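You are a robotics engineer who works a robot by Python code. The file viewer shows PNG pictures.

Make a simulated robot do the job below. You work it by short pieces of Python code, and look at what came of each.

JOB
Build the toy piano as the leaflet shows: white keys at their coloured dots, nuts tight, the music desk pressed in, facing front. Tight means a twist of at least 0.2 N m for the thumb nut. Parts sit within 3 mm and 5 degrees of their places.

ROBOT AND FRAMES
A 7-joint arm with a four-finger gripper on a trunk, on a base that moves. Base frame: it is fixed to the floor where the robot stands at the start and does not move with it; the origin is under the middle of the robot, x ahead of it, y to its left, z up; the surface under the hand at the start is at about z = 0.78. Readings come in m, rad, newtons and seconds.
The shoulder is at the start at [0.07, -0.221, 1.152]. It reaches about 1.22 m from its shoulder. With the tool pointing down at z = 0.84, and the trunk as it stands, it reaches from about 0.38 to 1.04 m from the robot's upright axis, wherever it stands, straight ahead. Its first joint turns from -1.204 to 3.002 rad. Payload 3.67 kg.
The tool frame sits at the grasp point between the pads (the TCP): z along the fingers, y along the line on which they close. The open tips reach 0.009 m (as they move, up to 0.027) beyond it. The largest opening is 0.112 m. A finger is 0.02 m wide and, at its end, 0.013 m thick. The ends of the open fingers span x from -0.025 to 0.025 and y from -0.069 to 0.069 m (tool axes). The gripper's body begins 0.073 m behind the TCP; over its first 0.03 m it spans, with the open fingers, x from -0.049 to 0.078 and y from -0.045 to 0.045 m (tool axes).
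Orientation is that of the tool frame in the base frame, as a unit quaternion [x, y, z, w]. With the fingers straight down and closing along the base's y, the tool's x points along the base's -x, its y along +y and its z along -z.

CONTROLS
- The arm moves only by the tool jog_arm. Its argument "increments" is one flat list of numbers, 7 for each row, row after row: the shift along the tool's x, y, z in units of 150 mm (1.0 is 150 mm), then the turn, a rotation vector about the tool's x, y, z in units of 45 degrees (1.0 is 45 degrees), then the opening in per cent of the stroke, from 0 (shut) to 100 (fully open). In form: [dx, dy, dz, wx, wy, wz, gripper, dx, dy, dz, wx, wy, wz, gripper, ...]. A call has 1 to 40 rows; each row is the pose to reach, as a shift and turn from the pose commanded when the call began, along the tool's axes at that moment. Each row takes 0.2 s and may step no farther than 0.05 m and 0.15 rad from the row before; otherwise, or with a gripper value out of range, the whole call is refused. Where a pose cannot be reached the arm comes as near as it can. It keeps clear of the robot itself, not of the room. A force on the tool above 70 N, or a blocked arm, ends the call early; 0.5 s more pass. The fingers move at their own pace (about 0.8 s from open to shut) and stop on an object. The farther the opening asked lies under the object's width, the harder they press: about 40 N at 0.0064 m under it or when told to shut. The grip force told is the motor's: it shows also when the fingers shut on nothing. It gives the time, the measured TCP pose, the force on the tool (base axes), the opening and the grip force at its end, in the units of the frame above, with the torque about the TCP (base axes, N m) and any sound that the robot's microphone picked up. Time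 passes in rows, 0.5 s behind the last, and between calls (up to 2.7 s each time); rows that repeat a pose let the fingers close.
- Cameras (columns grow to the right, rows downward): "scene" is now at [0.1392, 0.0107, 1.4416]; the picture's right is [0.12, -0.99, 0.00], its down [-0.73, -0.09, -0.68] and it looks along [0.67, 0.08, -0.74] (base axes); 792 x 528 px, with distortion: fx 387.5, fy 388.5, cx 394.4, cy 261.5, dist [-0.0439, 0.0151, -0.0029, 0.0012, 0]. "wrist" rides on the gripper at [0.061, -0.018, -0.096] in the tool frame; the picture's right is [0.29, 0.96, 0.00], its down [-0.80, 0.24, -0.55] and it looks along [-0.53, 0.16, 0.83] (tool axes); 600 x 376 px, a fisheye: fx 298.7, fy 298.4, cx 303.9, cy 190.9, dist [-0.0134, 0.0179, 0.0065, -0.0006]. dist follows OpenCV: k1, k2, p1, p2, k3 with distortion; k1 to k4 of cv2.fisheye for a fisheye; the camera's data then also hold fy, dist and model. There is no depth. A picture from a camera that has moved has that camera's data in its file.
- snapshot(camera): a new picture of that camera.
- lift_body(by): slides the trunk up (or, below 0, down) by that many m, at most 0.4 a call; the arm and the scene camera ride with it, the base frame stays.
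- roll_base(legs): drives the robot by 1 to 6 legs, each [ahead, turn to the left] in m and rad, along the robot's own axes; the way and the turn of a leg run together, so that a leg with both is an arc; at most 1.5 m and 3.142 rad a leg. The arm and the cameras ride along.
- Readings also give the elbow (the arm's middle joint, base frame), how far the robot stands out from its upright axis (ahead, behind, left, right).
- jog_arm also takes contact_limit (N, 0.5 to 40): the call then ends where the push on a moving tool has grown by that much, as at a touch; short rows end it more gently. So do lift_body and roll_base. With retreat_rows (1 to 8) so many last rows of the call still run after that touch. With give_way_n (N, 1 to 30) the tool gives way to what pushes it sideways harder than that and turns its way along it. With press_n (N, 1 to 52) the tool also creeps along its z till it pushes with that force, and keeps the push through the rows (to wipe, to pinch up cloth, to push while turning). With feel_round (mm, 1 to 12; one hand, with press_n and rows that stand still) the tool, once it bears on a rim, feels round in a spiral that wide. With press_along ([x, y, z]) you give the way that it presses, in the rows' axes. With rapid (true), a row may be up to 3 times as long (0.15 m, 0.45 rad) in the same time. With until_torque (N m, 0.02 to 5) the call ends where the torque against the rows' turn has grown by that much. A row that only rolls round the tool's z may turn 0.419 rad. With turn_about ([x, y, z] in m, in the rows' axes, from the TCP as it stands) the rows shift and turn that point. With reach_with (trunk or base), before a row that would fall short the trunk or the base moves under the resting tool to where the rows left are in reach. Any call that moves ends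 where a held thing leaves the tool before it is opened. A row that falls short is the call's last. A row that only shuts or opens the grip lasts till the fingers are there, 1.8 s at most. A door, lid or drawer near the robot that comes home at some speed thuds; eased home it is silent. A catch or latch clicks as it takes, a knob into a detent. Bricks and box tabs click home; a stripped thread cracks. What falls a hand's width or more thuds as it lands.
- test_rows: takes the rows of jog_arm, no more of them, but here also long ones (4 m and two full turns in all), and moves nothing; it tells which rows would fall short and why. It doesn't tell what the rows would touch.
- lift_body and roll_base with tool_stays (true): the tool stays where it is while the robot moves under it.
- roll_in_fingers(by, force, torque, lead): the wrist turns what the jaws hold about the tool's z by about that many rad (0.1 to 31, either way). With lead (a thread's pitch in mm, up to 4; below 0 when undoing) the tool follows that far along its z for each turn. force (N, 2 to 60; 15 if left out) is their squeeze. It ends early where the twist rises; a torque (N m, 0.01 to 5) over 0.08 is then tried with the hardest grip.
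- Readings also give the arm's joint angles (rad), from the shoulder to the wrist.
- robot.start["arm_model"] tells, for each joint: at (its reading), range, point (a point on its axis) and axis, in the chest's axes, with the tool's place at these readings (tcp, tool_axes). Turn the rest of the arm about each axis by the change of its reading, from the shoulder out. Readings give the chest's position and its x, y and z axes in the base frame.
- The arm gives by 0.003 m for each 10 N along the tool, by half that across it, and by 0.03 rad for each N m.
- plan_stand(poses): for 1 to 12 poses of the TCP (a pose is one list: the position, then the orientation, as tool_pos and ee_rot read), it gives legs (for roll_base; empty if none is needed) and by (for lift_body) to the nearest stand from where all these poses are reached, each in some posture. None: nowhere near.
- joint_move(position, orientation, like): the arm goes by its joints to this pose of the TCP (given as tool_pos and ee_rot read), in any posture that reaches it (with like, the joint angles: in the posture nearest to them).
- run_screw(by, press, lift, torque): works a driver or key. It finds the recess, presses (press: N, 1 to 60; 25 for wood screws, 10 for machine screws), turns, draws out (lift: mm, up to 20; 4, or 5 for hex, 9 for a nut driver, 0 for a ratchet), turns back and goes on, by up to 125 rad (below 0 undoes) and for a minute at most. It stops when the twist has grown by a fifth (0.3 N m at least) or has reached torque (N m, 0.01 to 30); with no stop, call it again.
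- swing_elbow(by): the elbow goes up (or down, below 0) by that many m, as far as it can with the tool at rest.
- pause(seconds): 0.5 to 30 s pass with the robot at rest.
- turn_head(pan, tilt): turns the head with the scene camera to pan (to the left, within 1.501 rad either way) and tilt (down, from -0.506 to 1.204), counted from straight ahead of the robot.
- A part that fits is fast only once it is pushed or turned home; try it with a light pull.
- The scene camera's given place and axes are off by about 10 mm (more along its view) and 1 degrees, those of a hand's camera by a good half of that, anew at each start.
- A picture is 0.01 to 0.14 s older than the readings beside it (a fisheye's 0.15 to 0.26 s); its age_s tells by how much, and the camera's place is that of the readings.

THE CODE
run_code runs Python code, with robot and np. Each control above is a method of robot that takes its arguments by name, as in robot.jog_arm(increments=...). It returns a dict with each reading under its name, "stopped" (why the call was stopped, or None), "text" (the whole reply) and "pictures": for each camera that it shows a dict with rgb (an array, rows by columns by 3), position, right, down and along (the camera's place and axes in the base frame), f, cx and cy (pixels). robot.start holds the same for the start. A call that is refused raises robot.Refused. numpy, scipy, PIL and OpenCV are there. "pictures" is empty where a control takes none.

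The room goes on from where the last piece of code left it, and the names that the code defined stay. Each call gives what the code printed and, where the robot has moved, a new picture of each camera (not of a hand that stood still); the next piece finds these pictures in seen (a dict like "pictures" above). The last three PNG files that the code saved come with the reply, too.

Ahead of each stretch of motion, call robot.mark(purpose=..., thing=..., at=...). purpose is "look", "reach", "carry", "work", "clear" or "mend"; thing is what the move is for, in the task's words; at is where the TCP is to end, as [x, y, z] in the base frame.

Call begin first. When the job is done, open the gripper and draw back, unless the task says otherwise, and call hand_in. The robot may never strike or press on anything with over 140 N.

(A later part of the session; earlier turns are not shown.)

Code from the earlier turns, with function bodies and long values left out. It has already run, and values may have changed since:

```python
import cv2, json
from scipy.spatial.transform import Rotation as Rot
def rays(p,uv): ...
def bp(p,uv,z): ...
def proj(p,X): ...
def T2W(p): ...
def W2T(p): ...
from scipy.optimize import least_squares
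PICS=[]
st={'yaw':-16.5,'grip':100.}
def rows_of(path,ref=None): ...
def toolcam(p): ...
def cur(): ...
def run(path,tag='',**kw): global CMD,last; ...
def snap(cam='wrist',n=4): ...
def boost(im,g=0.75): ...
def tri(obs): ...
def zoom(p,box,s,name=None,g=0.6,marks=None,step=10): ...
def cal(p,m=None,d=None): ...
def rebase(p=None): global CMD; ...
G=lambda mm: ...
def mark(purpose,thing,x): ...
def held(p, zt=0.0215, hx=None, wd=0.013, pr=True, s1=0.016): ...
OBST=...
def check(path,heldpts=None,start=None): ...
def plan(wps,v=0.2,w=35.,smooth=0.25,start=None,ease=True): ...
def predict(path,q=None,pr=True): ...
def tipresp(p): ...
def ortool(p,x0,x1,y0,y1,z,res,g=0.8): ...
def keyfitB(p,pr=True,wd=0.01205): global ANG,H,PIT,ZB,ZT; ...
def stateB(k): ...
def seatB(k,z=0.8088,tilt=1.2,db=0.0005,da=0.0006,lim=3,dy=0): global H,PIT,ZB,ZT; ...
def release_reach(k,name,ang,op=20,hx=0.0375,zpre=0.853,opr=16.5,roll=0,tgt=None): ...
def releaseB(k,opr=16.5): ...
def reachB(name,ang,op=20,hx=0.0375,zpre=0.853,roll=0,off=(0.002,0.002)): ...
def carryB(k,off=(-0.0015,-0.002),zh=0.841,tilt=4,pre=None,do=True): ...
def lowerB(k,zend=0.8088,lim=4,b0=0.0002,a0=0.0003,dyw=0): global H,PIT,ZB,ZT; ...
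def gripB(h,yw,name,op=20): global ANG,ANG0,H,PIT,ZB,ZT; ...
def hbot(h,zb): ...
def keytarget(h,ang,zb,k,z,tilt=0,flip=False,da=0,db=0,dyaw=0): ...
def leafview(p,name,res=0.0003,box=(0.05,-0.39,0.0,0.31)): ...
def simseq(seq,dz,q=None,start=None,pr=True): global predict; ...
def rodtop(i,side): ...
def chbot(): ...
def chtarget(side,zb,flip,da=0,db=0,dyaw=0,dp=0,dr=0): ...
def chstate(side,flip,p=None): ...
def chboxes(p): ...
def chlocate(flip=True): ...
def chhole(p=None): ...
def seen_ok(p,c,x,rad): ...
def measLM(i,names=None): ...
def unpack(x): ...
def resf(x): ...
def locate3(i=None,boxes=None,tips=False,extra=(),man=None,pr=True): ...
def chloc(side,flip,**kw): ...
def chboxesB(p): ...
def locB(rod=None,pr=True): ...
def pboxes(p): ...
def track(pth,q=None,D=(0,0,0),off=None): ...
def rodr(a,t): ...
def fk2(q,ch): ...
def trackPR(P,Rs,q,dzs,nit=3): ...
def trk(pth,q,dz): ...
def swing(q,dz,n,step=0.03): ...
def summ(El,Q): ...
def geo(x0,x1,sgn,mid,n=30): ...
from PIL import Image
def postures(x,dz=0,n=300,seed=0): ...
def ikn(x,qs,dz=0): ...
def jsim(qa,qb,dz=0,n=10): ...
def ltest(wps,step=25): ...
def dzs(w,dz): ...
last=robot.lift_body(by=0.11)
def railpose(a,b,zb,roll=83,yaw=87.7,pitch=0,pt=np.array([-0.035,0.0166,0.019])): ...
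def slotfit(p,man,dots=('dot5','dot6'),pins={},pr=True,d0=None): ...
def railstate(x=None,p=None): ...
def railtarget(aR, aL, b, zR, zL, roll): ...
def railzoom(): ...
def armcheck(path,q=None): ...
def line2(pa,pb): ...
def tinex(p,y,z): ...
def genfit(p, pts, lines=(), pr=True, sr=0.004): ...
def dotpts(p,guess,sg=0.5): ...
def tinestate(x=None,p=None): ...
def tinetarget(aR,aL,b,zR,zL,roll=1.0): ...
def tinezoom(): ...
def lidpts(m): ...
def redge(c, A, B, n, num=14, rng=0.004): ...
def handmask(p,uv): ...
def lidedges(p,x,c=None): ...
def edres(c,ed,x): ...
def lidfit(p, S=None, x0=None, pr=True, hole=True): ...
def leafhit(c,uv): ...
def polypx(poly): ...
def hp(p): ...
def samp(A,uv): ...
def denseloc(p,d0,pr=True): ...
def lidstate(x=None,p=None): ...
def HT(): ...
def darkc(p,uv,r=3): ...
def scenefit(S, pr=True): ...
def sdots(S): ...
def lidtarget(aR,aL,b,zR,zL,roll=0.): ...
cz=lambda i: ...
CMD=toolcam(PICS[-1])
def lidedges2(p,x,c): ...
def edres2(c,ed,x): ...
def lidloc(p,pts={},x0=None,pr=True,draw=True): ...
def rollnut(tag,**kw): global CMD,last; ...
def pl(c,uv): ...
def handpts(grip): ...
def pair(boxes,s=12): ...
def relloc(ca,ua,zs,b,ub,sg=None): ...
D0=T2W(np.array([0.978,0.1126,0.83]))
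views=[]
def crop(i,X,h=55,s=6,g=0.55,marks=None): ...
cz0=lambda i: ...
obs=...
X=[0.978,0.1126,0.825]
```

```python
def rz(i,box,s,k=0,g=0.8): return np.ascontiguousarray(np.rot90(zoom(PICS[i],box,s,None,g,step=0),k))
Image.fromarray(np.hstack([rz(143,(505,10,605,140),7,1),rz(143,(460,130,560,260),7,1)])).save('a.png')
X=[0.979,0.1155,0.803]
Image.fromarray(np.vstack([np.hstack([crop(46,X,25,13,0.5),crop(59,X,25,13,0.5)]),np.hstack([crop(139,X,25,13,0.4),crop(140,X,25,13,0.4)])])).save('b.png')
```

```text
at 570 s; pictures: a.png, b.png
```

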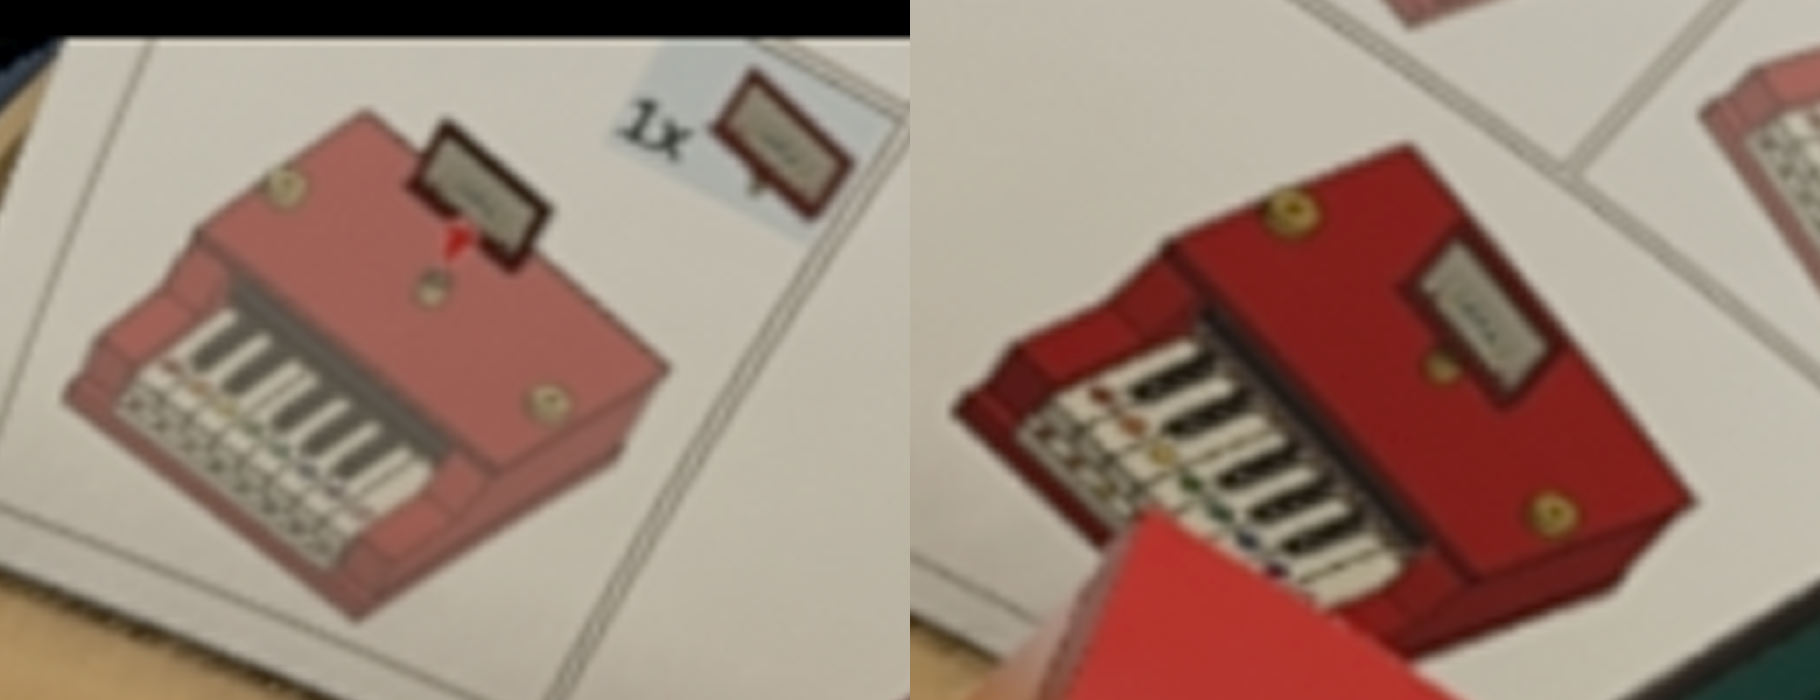

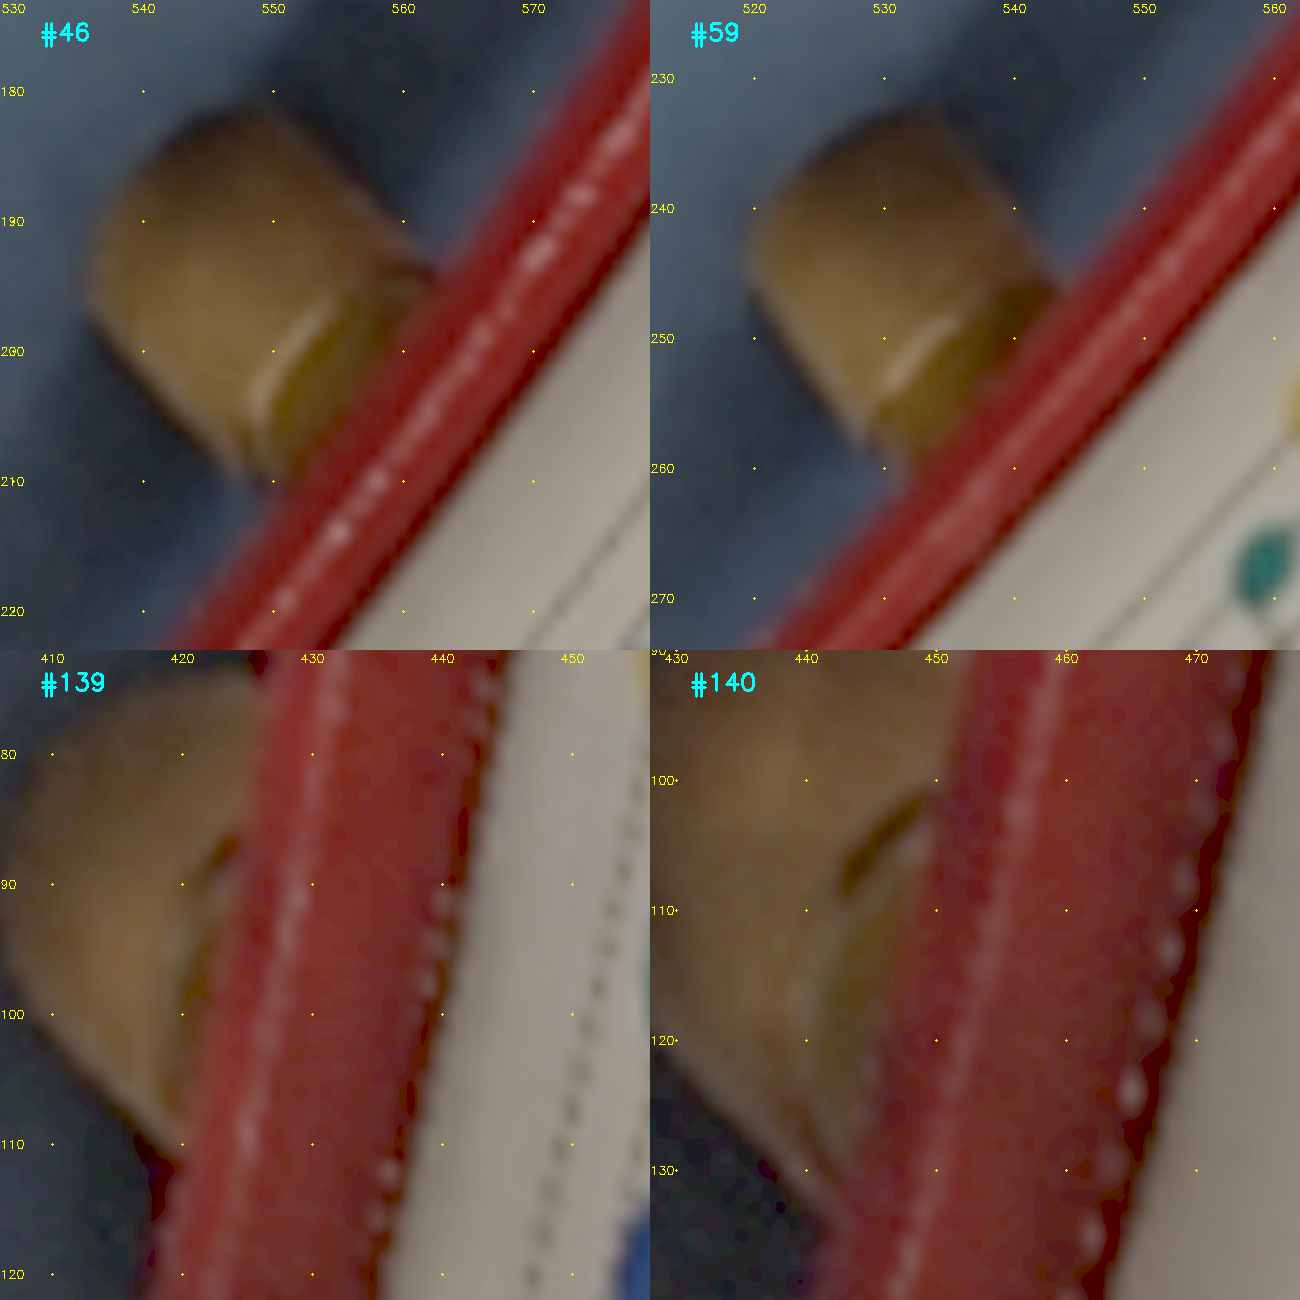

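```python
for k,u in zip(['r','y','t','b','t2','y2','r2'],[(567.7,241.7),(563.8,254.7),(559.2,267.2),(553.2,277.8),(544,283.6),(534,287),(524.3,289.8)]): obs[k][59]=u
obs['r2'][14]=(335.3,324.5); obs['y2'][14]=(340.2,323.7); obs['t2'][14]=(345.3,323.3); obs['r'][1]=(501.7,173.2); obs['y'][1]=(496.2,175.2)
obs['pBL']={139:(453.8,22),140:(490.5,24.2)}
obs['pTL'][27]=(509.3,314)
sil={46:[(535.7,196),(541,202.3),(547,208.8),(551,181.7),(556,187),(561,192.3)],59:[(519.5,245),(524,252),(528.5,258),(534.5,232.5),(539,239),(543.5,245)],139:[(408,99.5),(413,105),(419,111)],140:[(430,122),(436,127.5),(441.5,133)]}
arc={46:[(536,193),(538.5,187.5),(543,183.3),(548,181)],59:[(520,241),(523.5,236),(528,233),(532,232)],139:[(406,90),(409,80.5),(415,75.5),(423,73.5)]}
ids=[1,14,27,46,59,66,71,72,139,140]
def deskpts(m):
    s,z0,z1,z2,pw,pz,pz0,hw,hz,th,pf=m
    return {'r':(0,3*s,z0),'y':(0,2*s,z1),'t':(0,s,z2),'b':(0,0,0),'t2':(0,-s,z2),'y2':(0,-2*s,z1),'r2':(0,-3*s,z0),'pTL':(0,pw,pz),'pBL':(0,pw,pz0),'TLf':(pf,hw,hz),'TLb':(pf+th,hw,hz),'TRf':(pf,-hw,hz),'TRb':(pf+th,-hw,hz),'pTR':(0,-pw,pz)}
def f(x):
    o=x[:3]; R_=Rot.from_euler('ZYX',x[3:6],degrees=True).as_matrix(); M=deskpts(x[6:17]); hu,hv,hr,hz=x[17:21]; r=[x[4:6]/1.0,[(x[16]-0.0003)/0.0003]]
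    cs={i:cal(PICS[i],d=x[21+6*j:27+6*j]) for j,i in enumerate(ids)}
    for k,ob in obs.items():
        for i,u in ob.items(): r.append((proj(cs[i],T2W(R_@np.array(M[k])+o))[0]-u)/0.35)
    A=R_@np.array([hu,hv,0])+o; ax=R_[:,2]
    for i,us in sil.items():
        C=W2T(np.array(cs[i]['position'])); d=W2T(rays(cs[i],np.array(us,float))); n=np.cross(d,ax); n/=np.linalg.norm(n,axis=1)[:,None]; r.append((np.abs(n@(A-C))-hr)/0.0003)
    for i,us in arc.items():
        X=W2T(bp(cs[i],np.array(us,float),hz)); Ab=A+ax*(hz-A[2]); r.append((np.linalg.norm(X-Ab,axis=1)-hr)/0.0005)
    r.append((x[21:].reshape(-1,6)/np.array([0.0012]*3+[0.003]*3)).ravel())
    return np.concatenate(r)
x0=np.r_[0.977,0.1155,0.836,-1.5,0,0, 0.0096,-0.011,-0.006,-0.002,0.039,0.024,-0.014,0.044,0.0286,0.0042,0.0003, 0.002,0,0.0085,0.79,np.zeros(6*len(ids))]
r=least_squares(f,x0,x_scale='jac',loss='soft_l1'); DX=r.x; sd=np.sqrt(np.diag(np.linalg.inv(r.jac.T@r.jac)))
print('rms',np.sqrt((r.fun**2).mean())); print('pose',DX[:6].round(4),sd[:6].round(4)); print('shape mm',(DX[6:17]*1e3).round(1),(sd[6:17]*1e3).round(1)); print('holder',(DX[17:21]*1e3).round(1),(sd[17:21]*1e3).round(1))
print({i:(W2T(DX[21+6*j:24+6*j])*1e3).round(1).tolist() for j,i in enumerate(ids)})
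```

```text
rms 0.6694228661766305
pose [ 0.9772  0.1152  0.836  -1.9923  0.2556  0.0565] [0.0006 0.0007 0.0007 0.2114 0.3545 0.1577]
shape mm [  9.7 -12.5  -7.5  -2.5  38.5  24.5 -17.7  44.2  29.    4.3   0.4] [0.1 0.2 0.2 0.1 0.3 0.3 0.4 0.4 0.3 0.1 0.1]
holder [  2.7  -0.4   9.1 787.9] [0.5 0.2 0.1 0.9]
{1: [-0.2, 0.1, -0.3], 14: [0.1, 0.2, -0.1], 27: [0.1, 0.7, -0.8], 46: [-0.9, 0.8, -0.2], 59: [1.0, 0.8, -0.3], 66: [-0.2, -0.3, 0.1], 71: [0.6, -0.7, 0.9], 72: [0.0, -0.5, 0.1], 139: [-0.2, -0.4, 0.6], 140: [-0.3, -0.6, 0.0]}
at 570 s; pictures: none, as the robot has not moved
```

```python
c0=cur(); go=G(31)
up=plan([[c0[0],c0[1],0.932,c0[3]-2,0,0,st['grip']]],v=0.1)
check(up)
rch=plan([[0.80,0.05,0.945,-84,0,0,go],[0.88,0.113,0.935,-90,0,0,go],[0.9790,0.1151,0.912,-92,0,0,go],[0.9798,0.1151,0.903,-92,0,0,go,0.06]],v=0.2,start=up[-1])
dn=plan([[0.9798,0.1151,0.860,-92,0,0,go]],v=0.06,start=rch[-1])
full=np.vstack([up,rch,dn]); check(full); armcheck(full); print(robot.test_rows(increments=rows_of(full,CMD))['text'])
```

```text
rows 4 clearance mm: {'hand-rodL': (12, 0.0), 'hand-cheekL': (17, 0.0), 'hand-rail': (20, 0.0), 'hand-hammers': (37, 0.0), 'hand-lid': (6, 0.0)}
rows 24 clearance mm: {'hand-desk': (-1, 19.2), 'hand-leaflet': (25, 14.3), 'hand-rodL': (12, 0.0), 'hand-cheekL': (17, 0.0), 'hand-rail': (20, 0.0), 'hand-hammers': (37, 0.0), 'hand-lid': (6, 0.0)}
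elbow end [ 0.709 -0.165  1.366] min v -0.374 max u 0.709 q end [ 1.58  0.24  0.76  1.05  2.06  0.9  -0.65] limit margin [0.94 0.64 1.8  0.48 0.79 1.08 2.35]
forearm clearance {'shelf': (np.float64(0.012), 12), 'wallB': (np.float64(0.051), 15), 'leaflet': (np.float64(0.032), 23)}
every row is in reach
at 570 s; pictures: scene, wrist
```

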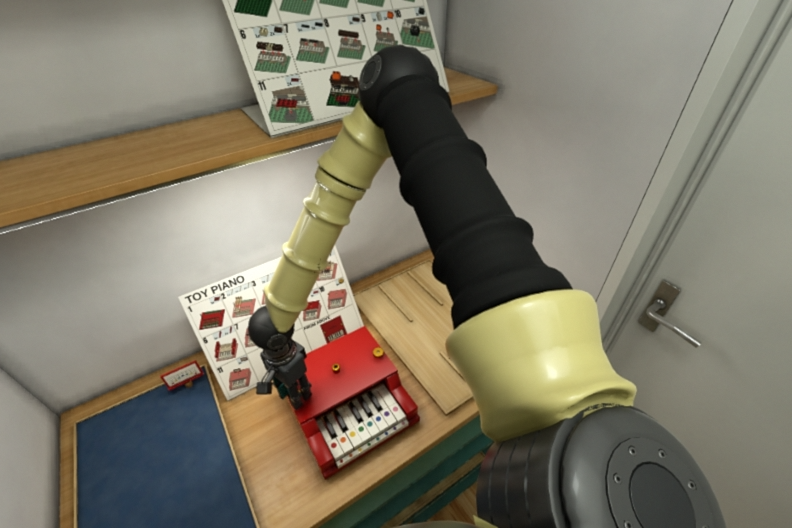

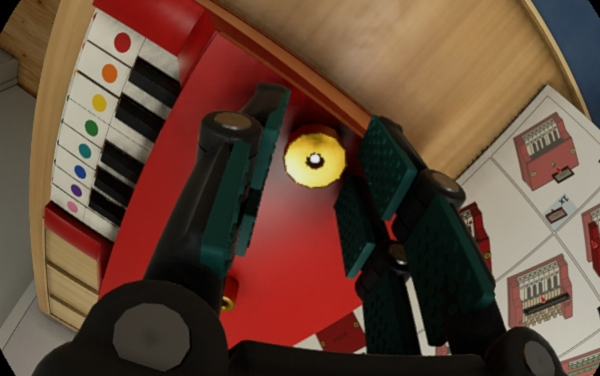

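```python
def armrows(path,q=None):
    El,Q=predict(path,q); ch=(np.array(last['chest position']),np.array(last['chest axes']).T)
    for k,q_ in enumerate(Q):
        pts=W2T(fk2(q_,ch)[2]); S=np.vstack([pts[3]+(pts[5]-pts[3])*t for t in np.linspace(0,1,24)])
        print(k,path[k][:3].round(3),'elbow',pts[3].round(3),'wrist',pts[5].round(3),{n:round(OBST[n](S).min()-0.055,3) for n in('shelf','leaflet')})
rch=plan([[0.76,0.0,0.935,-80,0,0,go],[0.85,0.105,0.905,-88,0,0,go],[0.9798,0.1151,0.902,-92,0,0,go]],v=0.2,start=up[-1])
dn=plan([[0.9798,0.1151,0.860,-92,0,0,go]],v=0.06,start=rch[-1])
full=np.vstack([up,rch,dn]); check(full); armrows(full)
print(OBST['shelf'](np.array([[0.857,0,1.30],[0.8,0,1.39],[0.9,0,1.35],[0.8,0,1.45]])))
```

```text
rows 24 clearance mm: {'hand-desk': (-1, 18.9), 'hand-leaflet': (24, 14.8), 'hand-rodL': (12, 0.0), 'hand-cheekL': (17, 0.0), 'hand-rail': (20, 0.0), 'hand-hammers': (37, 0.0), 'hand-lid': (6, 0.0)}
elbow end [ 0.709 -0.167  1.365] min v -0.374 max u 0.710 q end [ 1.58  0.24  0.77  1.05  2.05  0.91 -0.65] limit margin [0.94 0.64 1.8  0.48 0.8  1.08 2.35]
0 [ 0.724 -0.104  0.914] elbow [ 0.659 -0.367  1.534] wrist [ 0.724 -0.105  1.136] {'shelf': np.float64(0.098), 'leaflet': np.float64(0.235)}
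1 [ 0.724 -0.104  0.927] elbow [ 0.654 -0.372  1.544] wrist [ 0.723 -0.106  1.149] {'shelf': np.float64(0.099), 'leaflet': np.float64(0.241)}
2 [ 0.724 -0.104  0.932] elbow [ 0.653 -0.374  1.547] wrist [ 0.723 -0.106  1.153] {'shelf': np.float64(0.099), 'leaflet': np.float64(0.243)}
3 [ 0.724 -0.104  0.932] elbow [ 0.652 -0.374  1.547] wrist [ 0.723 -0.106  1.154] {'shelf': np.float64(0.099), 'leaflet': np.float64(0.244)}
4 [ 0.728 -0.094  0.932] elbow [ 0.656 -0.366  1.546] wrist [ 0.727 -0.095  1.154] {'shelf': np.float64(0.096), 'leaflet': np.float64(0.241)}
5 [ 0.738 -0.063  0.933] elbow [ 0.665 -0.341  1.542] wrist [ 0.738 -0.065  1.155] {'shelf': np.float64(0.086), 'leaflet': np.float64(0.233)}
6 [ 0.75  -0.028  0.934] elbow [ 0.674 -0.314  1.537] wrist [ 0.75  -0.03   1.156] {'shelf': np.float64(0.076), 'leaflet': np.float64(0.223)}
7 [0.766 0.005 0.932] elbow [ 0.682 -0.289  1.528] wrist [0.765 0.003 1.154] {'shelf': np.float64(0.066), 'leaflet': np.float64(0.21)}
8 [0.788 0.033 0.926] elbow [ 0.69  -0.266  1.513] wrist [0.788 0.031 1.147] {'shelf': np.float64(0.055), 'leaflet': np.float64(0.188)}
9 [0.812 0.06  0.918] elbow [ 0.696 -0.244  1.496] wrist [0.811 0.059 1.139] {'shelf': np.float64(0.045), 'leaflet': np.float64(0.165)}
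10 [0.836 0.087 0.91 ] elbow [ 0.702 -0.222  1.477] wrist [0.835 0.086 1.132] {'shelf': np.float64(0.037), 'leaflet': np.float64(0.145)}
11 [0.865 0.105 0.905] elbow [ 0.705 -0.207  1.459] wrist [0.864 0.103 1.127] {'shelf': np.float64(0.031), 'leaflet': np.float64(0.124)}
12 [0.901 0.109 0.904] elbow [ 0.707 -0.201  1.441] wrist [0.9   0.107 1.125] {'shelf': np.float64(0.024), 'leaflet': np.float64(0.096)}
13 [0.938 0.112 0.903] elbow [ 0.709 -0.192  1.422] wrist [0.937 0.11  1.125] {'shelf': np.float64(0.021), 'leaflet': np.float64(0.072)}
14 [0.97  0.114 0.902] elbow [ 0.71  -0.182  1.403] wrist [0.969 0.113 1.124] {'shelf': np.float64(0.022), 'leaflet': np.float64(0.057)}
15 [0.979 0.115 0.902] elbow [ 0.71  -0.178  1.397] wrist [0.978 0.113 1.124] {'shelf': np.float64(0.023), 'leaflet': np.float64(0.054)}
16 [0.98  0.115 0.902] elbow [ 0.71  -0.177  1.397] wrist [0.979 0.113 1.124] {'shelf': np.float64(0.023), 'leaflet': np.float64(0.054)}
17 [0.98  0.115 0.899] elbow [ 0.71  -0.177  1.395] wrist [0.979 0.113 1.121] {'shelf': np.float64(0.024), 'leaflet': np.float64(0.052)}
18 [0.98  0.115 0.891] elbow [ 0.71  -0.175  1.388] wrist [0.979 0.113 1.112] {'shelf': np.float64(0.029), 'leaflet': np.float64(0.046)}
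19 [0.98  0.115 0.881] elbow [ 0.709 -0.172  1.381] wrist [0.979 0.113 1.102] {'shelf': np.float64(0.035), 'leaflet': np.float64(0.041)}
20 [0.98  0.115 0.871] elbow [ 0.709 -0.169  1.373] wrist [0.979 0.113 1.092] {'shelf': np.float64(0.041), 'leaflet': np.float64(0.036)}
21 [0.98  0.115 0.862] elbow [ 0.709 -0.167  1.367] wrist [0.979 0.113 1.084] {'shelf': np.float64(0.046), 'leaflet': np.float64(0.033)}
22 [0.98  0.115 0.86 ] elbow [ 0.709 -0.167  1.365] wrist [0.979 0.113 1.082] {'shelf': np.float64(0.047), 'leaflet': np.float64(0.032)}
23 [0.98  0.115 0.86 ] elbow [ 0.709 -0.167  1.365] wrist [0.979 0.113 1.082] {'shelf': np.float64(0.047), 'leaflet': np.float64(0.032)}
[0.075 0.04  0.025 0.04 ]
at 570 s; pictures: none, as the robot has not moved
```

```python
mark('clear','thumb nut',up[-1]); run(up,'nut2 done')
rch=plan([[0.76,0.0,0.935,-80,0,0,go],[0.85,0.105,0.905,-88,0,0,go],[0.9780,0.1151,0.903,-92,0,0,go]],v=0.2)
check(rch); armcheck(rch)
mark('reach','music desk',rch[-1]); run(rch,'desk pre')
p=PICS[-1]
Image.fromarray(boost(p['rgb'],0.7)).resize((1200,752),Image.LANCZOS).save('b.png')
```

```text
stopped: None | t 570.7 | T [ 0.7248 -0.1048  0.9314] | F [0.0, 0.4, -0.2] M [0.01, -0.02, 0.05] | w 0.0351 0.0
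  q [2.026, 0.607, 0.389, 2.03, 1.566, 0.614, -0.419] elbowT [ 0.652 -0.368  1.548] []
  # 149 cam-derived T [ 0.7249 -0.1041  0.9308] [-73.03   0.37   0.03] | minus cmd mm [ 1.1  0.2 -1.2] read-cmd [ 1.  -0.4 -0.6]
rows 13 clearance mm: {'hand-desk': (11, 13.0), 'hand-leaflet': (24, 10.9), 'hand-rodL': (20, 1.7), 'hand-lid': (30, 0.0)}
elbow end [ 0.71  -0.177  1.397] min v -0.365 max u 0.710 q end [ 1.65  0.26  0.77  1.11  2.06  0.93 -0.63] limit margin [0.95 0.66 1.8  0.49 0.81 1.08 2.38]
forearm clearance {'shelf': (np.float64(0.021), 10), 'wallB': (np.float64(0.053), 12), 'leaflet': (np.float64(0.055), 11)}
stopped: None | t 573.7 | T [0.9776 0.1149 0.9032] | F [-0.2, 0.3, -0.5] M [-0.01, -0.01, -0.03] | w 0.0312 0.0
  q [1.644, 0.265, 0.777, 1.115, 2.049, 0.932, -0.623] elbowT [ 0.713 -0.178  1.397] []
  # 150 cam-derived T [0.978  0.117  0.9039] [-91.91   0.02  -0.07] | minus cmd mm [-0.   1.9  0.9] read-cmd [-0.4 -0.2  0.2]
at 574 s; pictures: scene, wrist, b.png
```

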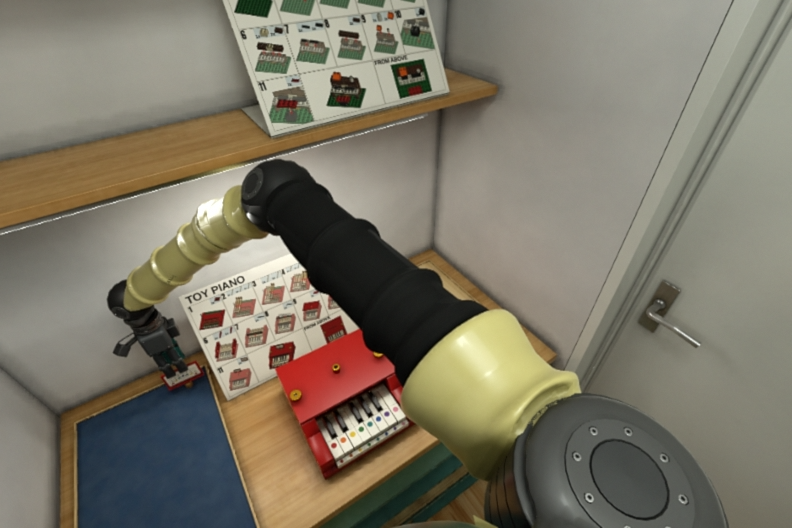

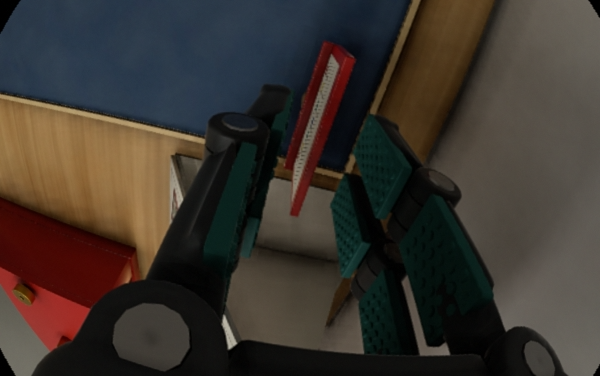

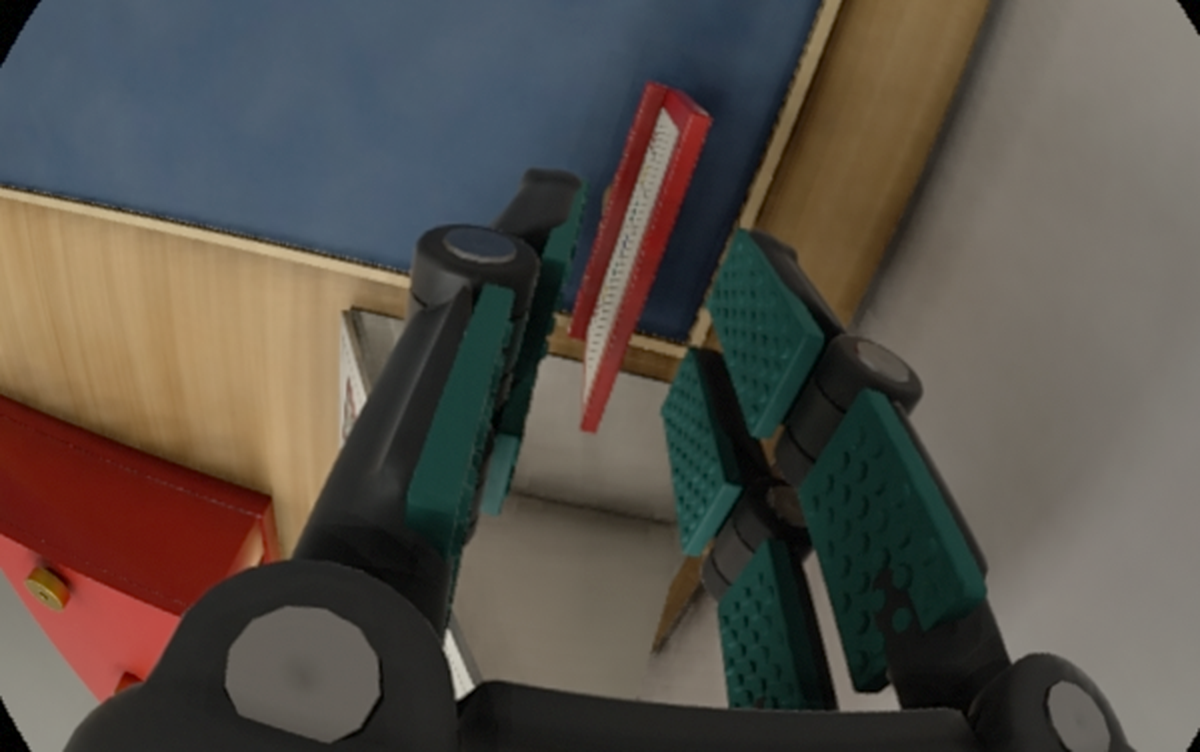

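```python
p=PICS[150]; c=cal(p,d=np.zeros(6))
Rd=Rot.from_euler('ZYX',DX[3:6],degrees=True).as_matrix(); DM=deskpts(DX[6:17])
mk=proj(c,T2W(np.array([Rd@np.array(DM[k])+DX[:3] for k in('TLf','TLb','TRf','TRb','pTL','pTR','pBL')]))); print(mk.round(1))
Image.fromarray(np.hstack([zoom(p,(312,32,362,82),14,None,0.6,marks=mk,step=5),zoom(p,(275,172,325,222),14,None,0.6,marks=mk,step=5)])).save('a.png')
zoom(p,(275,30,365,225),5,'b.png',0.55,marks=mk)
```

```text
[[342.4  56.8]
 [351.8  59.9]
 [287.5 215.2]
 [295.  217. ]
 [336.1  66.6]
 [289.7 202.2]
 [328.6  54.1]]
at 574 s; pictures: a.png, b.png
```

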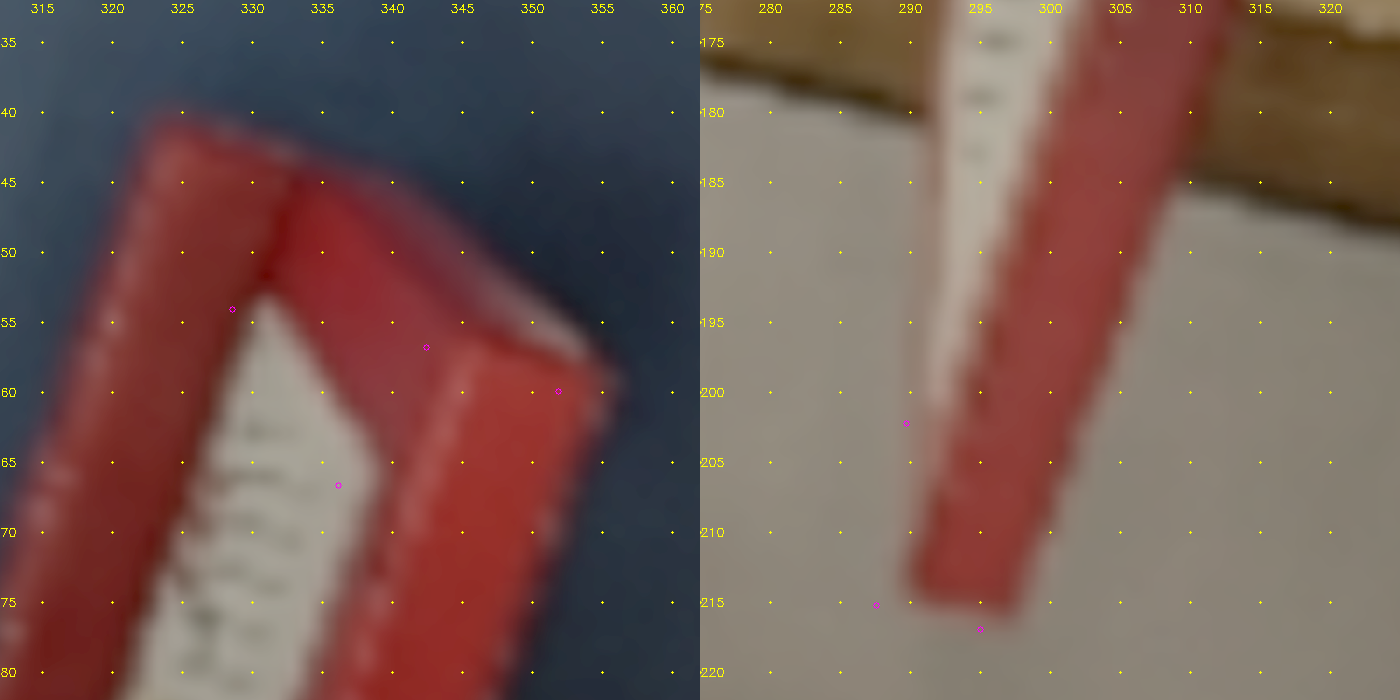

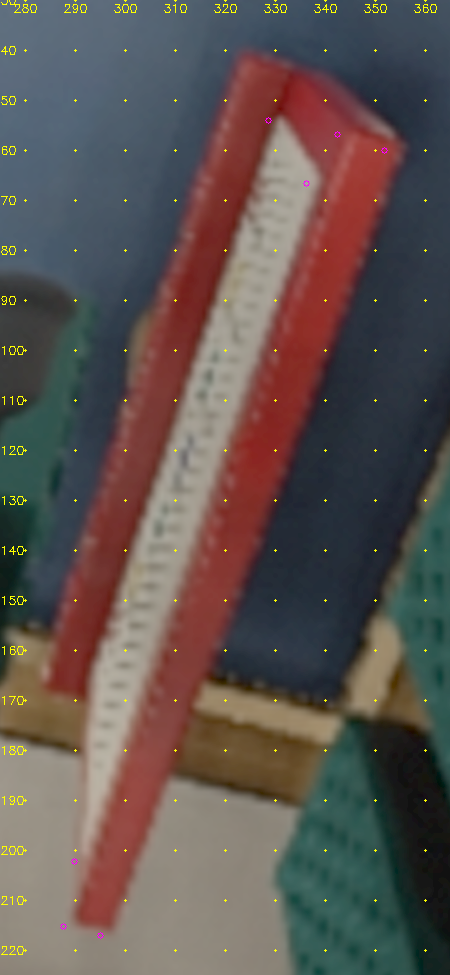

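```python
t,R=toolcam(p); uv=np.array([(344.6,55.5),(356.0,58.9),(289.6,214.8),(297.8,216.5)])
for z in(0.8635,0.865,0.8665):
    X=W2T(bp(c,uv,z)); d=X[:2].mean(0)-X[2:].mean(0); print(z,X.mean(0).round(4),'len %.1f'%(np.linalg.norm(d)*1e3),'yaw %.2f'%np.degrees(np.arctan2(-d[0],d[1])),'th',(np.linalg.norm(X[0]-X[1])*1e3).round(1),(np.linalg.norm(X[2]-X[3])*1e3).round(1),'in tool',((T2W(X.mean(0))-t)@R*1e3).round(1))
```

```text
0.8635 [0.9813 0.1152 0.8635] len 89.6 yaw -1.96 th 5.2 4.7 in tool [-1.6  3.4 40.5]
0.865 [0.9811 0.1159 0.865 ] len 88.6 yaw -1.96 th 5.1 4.7 in tool [-1.   3.1 39. ]
0.8665 [0.9808 0.1165 0.8665] len 87.5 yaw -1.96 th 5.1 4.6 in tool [-0.3  2.8 37.5]
at 574 s; pictures: none, as the robot has not moved
```

```python
rebase(); go2=G(22)
dn=plan([[0.9812,0.1155,0.89,-92,0,0,go],[0.9812,0.1155,0.860,-92,0,0,go2]],v=0.06)
mark('reach','music desk',dn[-1]); run(dn,'desk down')
p=PICS[-1]
Image.fromarray(boost(p['rgb'],0.7)).resize((1200,752),Image.LANCZOS).save('b.png')
```

```text
stopped: None | t 575.9 | T [0.9804 0.1127 0.8589] | F [0.5, 0.0, -0.4] M [0.0, 0.01, -0.01] | w 0.0219 0.0
  q [1.571, 0.248, 0.784, 1.04, 2.042, 0.915, -0.653] elbowT [ 0.71  -0.167  1.36 ] []
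  # 151 cam-derived T [0.9797 0.1137 0.8583] [-91.92   0.11   0.07] | minus cmd mm [-1.5 -1.8 -1.7] read-cmd [-0.8 -2.8 -1.1]
at 576 s; pictures: scene, wrist, b.png
```

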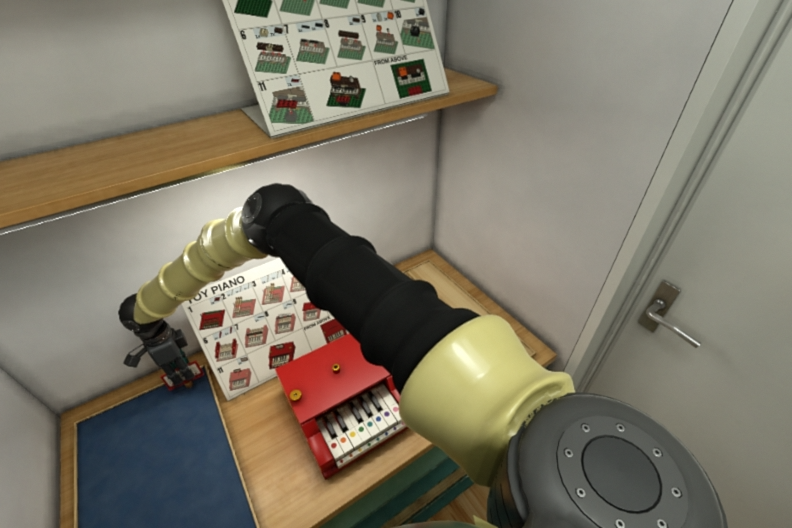

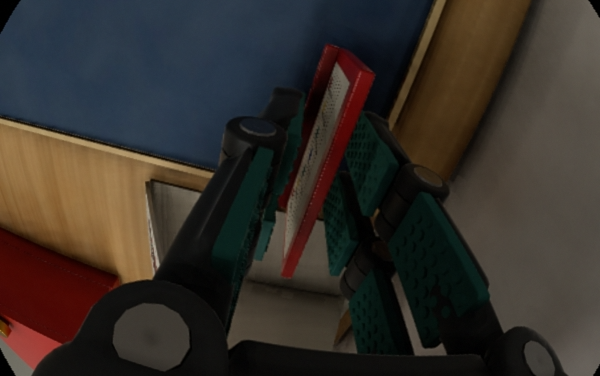

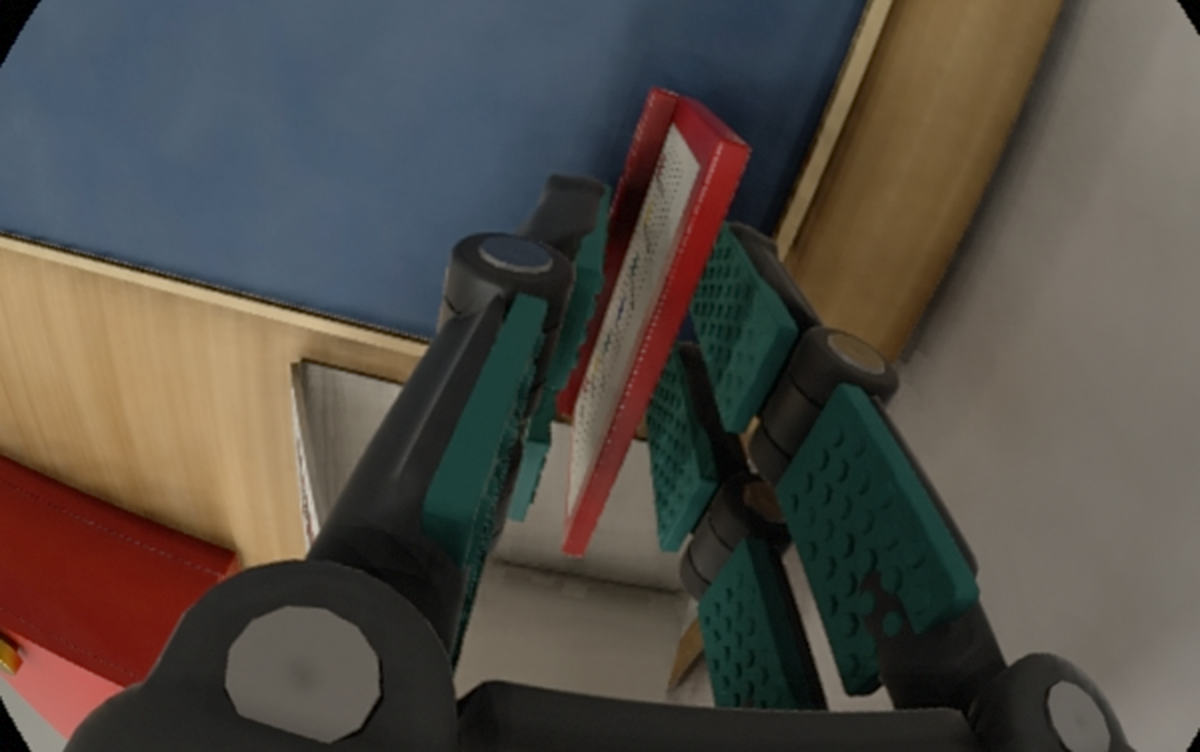

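```python
p=PICS[151]
Image.fromarray(np.hstack([zoom(p,(320,38,380,98),12,None,0.6,step=5),zoom(p,(262,228,322,288),12,None,0.6,step=5)])).save('a.png')
```

```text
at 576 s; pictures: a.png
```

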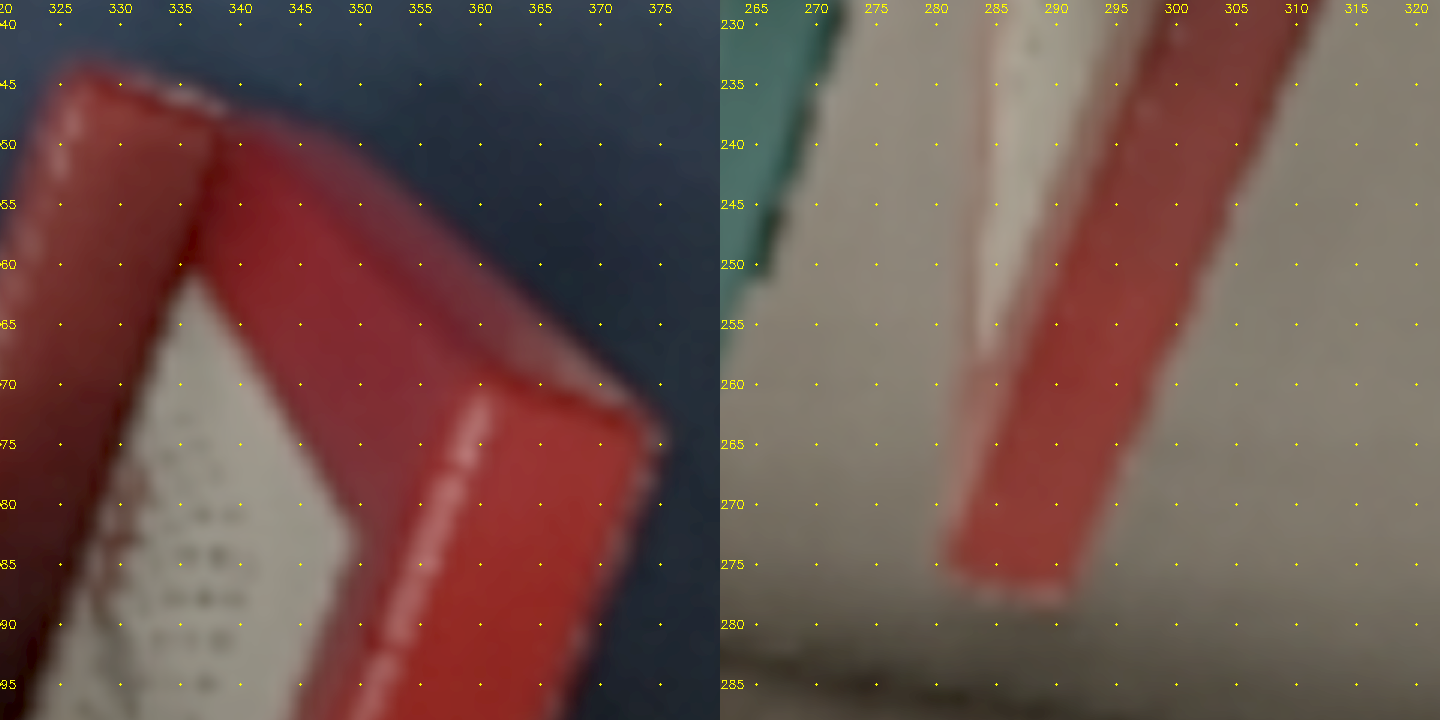

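```python
uv2=np.array([(360.3,68.8),(376.0,73.2),(280.3,277),(291,279.2)]); c2=cal(p,d=np.zeros(6)); t,R=toolcam(p)
X=np.array([W2T(tri([(c,a_),(c2,b_)])[0]) for a_,b_ in zip(uv,uv2)]); print(X.round(4))
q=held(p)
for z in(-0.008,-0.007,-0.006,-0.005):
    X=bp(q,uv2,z); d=X[:2].mean(0)-X[2:].mean(0); print(z,(X.mean(0)*1e3).round(2),'len %.1f'%(np.linalg.norm(d)*1e3),'ang %.2f'%np.degrees(np.arctan2(d[1],d[0])),'th',(np.linalg.norm(X[0]-X[1])*1e3).round(1),(np.linalg.norm(X[2]-X[3])*1e3).round(1))
for nm,a_,b_ in(('pTL',(339,65.3),(349.7,82.7)),('ledge',(323.3,39.5),(325.5,42.7)),('junc',(333,44.5),(338.2,48.5))): print(nm,W2T(tri([(c,np.array(a_)),(c2,np.array(b_))])[0]).round(4))
```

```text
[[0.9793 0.1599 0.8681]
 [0.9859 0.1591 0.8604]
 [0.976  0.0757 0.8702]
 [0.9804 0.0759 0.8705]]
-0.008 [ 1.36  0.36 -8.  ] len 88.4 ang 0.19 th 4.6 4.7
-0.007 [ 0.7   0.61 -7.  ] len 89.5 ang 0.19 th 4.7 4.8
-0.006 [ 0.05  0.87 -6.  ] len 90.5 ang 0.19 th 4.7 4.8
-0.005 [-0.61  1.13 -5.  ] len 91.6 ang 0.19 th 4.8 4.9
pTL [0.9783 0.1549 0.8663]
ledge [0.9678 0.1648 0.8784]
junc [0.981  0.1581 0.8007]
at 576 s; pictures: none, as the robot has not moved
```

```python
c0=cur(); print(c0)
x=c0.copy(); x[0]+=0.0003; x[1]+=0.0008; x[6]=G(12); y=x.copy(); y[6]=0
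pth=np.array([x,y,y,y])
mark('reach','music desk',y); run(pth,'desk grip')
p=PICS[-1]
Image.fromarray(boost(p['rgb'],0.7)).resize((1200,752),Image.LANCZOS).save('b.png')
Image.fromarray(np.hstack([zoom(p,(320,38,380,98),12,None,0.6,step=5),zoom(p,(262,228,322,288),12,None,0.6,step=5)])).save('a.png')
```

```text
[  0.9812   0.1155   0.86   -92.      -0.      -0.      19.6078]
stopped: None | t 577.3 | T [0.9809 0.1141 0.8574] | F [1.2, 0.1, 1.2] M [-0.04, -0.04, -0.02] | w 0.0051 37.9
  q [1.569, 0.244, 0.785, 1.037, 2.042, 0.916, -0.654] elbowT [ 0.711 -0.167  1.358] ['mean force: [-0.07, -0.01, 0.84]']
  # 152 cam-derived T [0.9797 0.1146 0.858 ] [-91.94   0.1    0.18] | minus cmd mm [-1.8 -1.7 -2. ] read-cmd [-0.6 -2.2 -2.6]
at 577 s; pictures: scene, wrist, b.png, a.png
```

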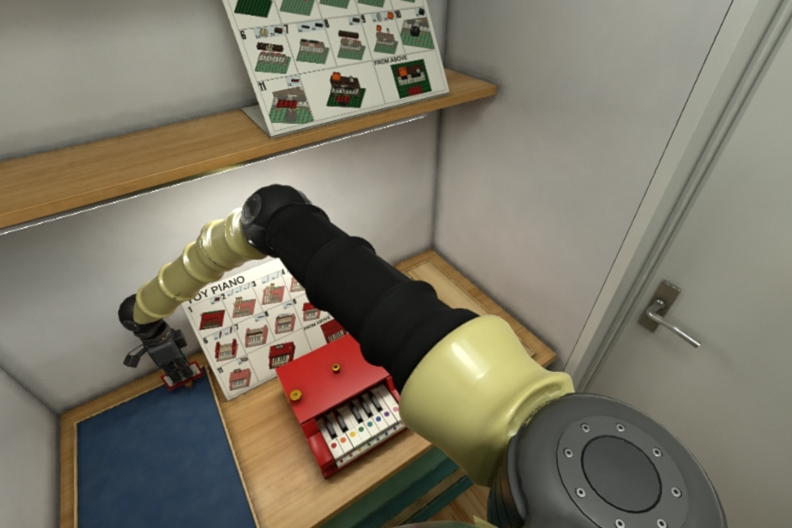

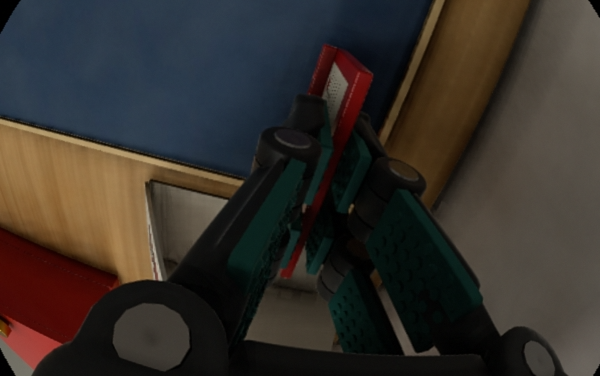

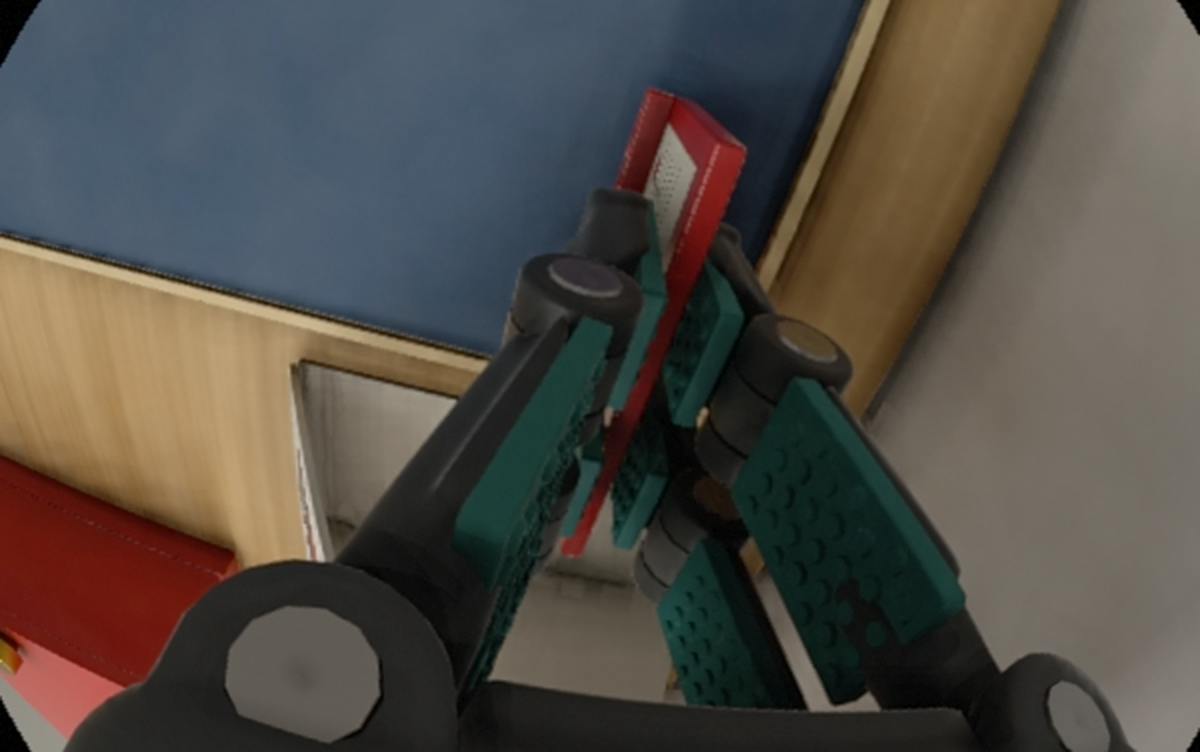

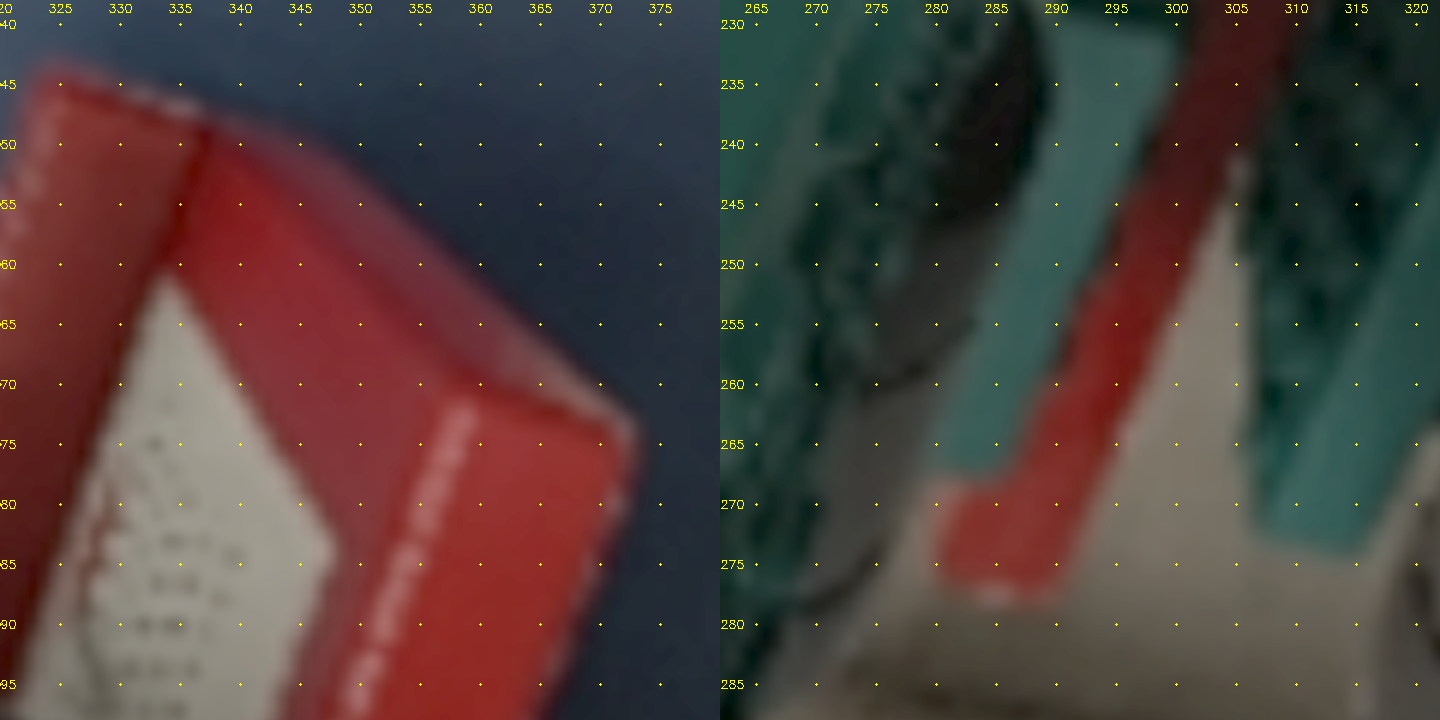

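```python
c0=cur()
x=c0.copy(); x[2]+=0.028
pth=plan([x],v=0.04)
mark('carry','music desk',x); run(pth,'desk lifted',contact_limit=12)
p=PICS[-1]; S12=snap('scene')
zoom(S12,(150,340,220,410),12,'a.png',0.7)
```

```text
stopped: None | t 579.1 | T [0.982  0.114  0.8874] | F [-1.0, -0.3, 0.4] M [-0.01, -0.01, -0.03] | w 0.0051 38.2
  q [1.609, 0.262, 0.791, 1.077, 2.042, 0.935, -0.641] elbowT [ 0.711 -0.173  1.38 ] []
  # 153 cam-derived T [0.9797 0.1145 0.8855] [-91.93   0.04   0.2 ] | minus cmd mm [-1.8 -1.8 -2.5] read-cmd [ 0.5 -2.3 -0.6]
at 579 s; pictures: scene, wrist, a.png
```

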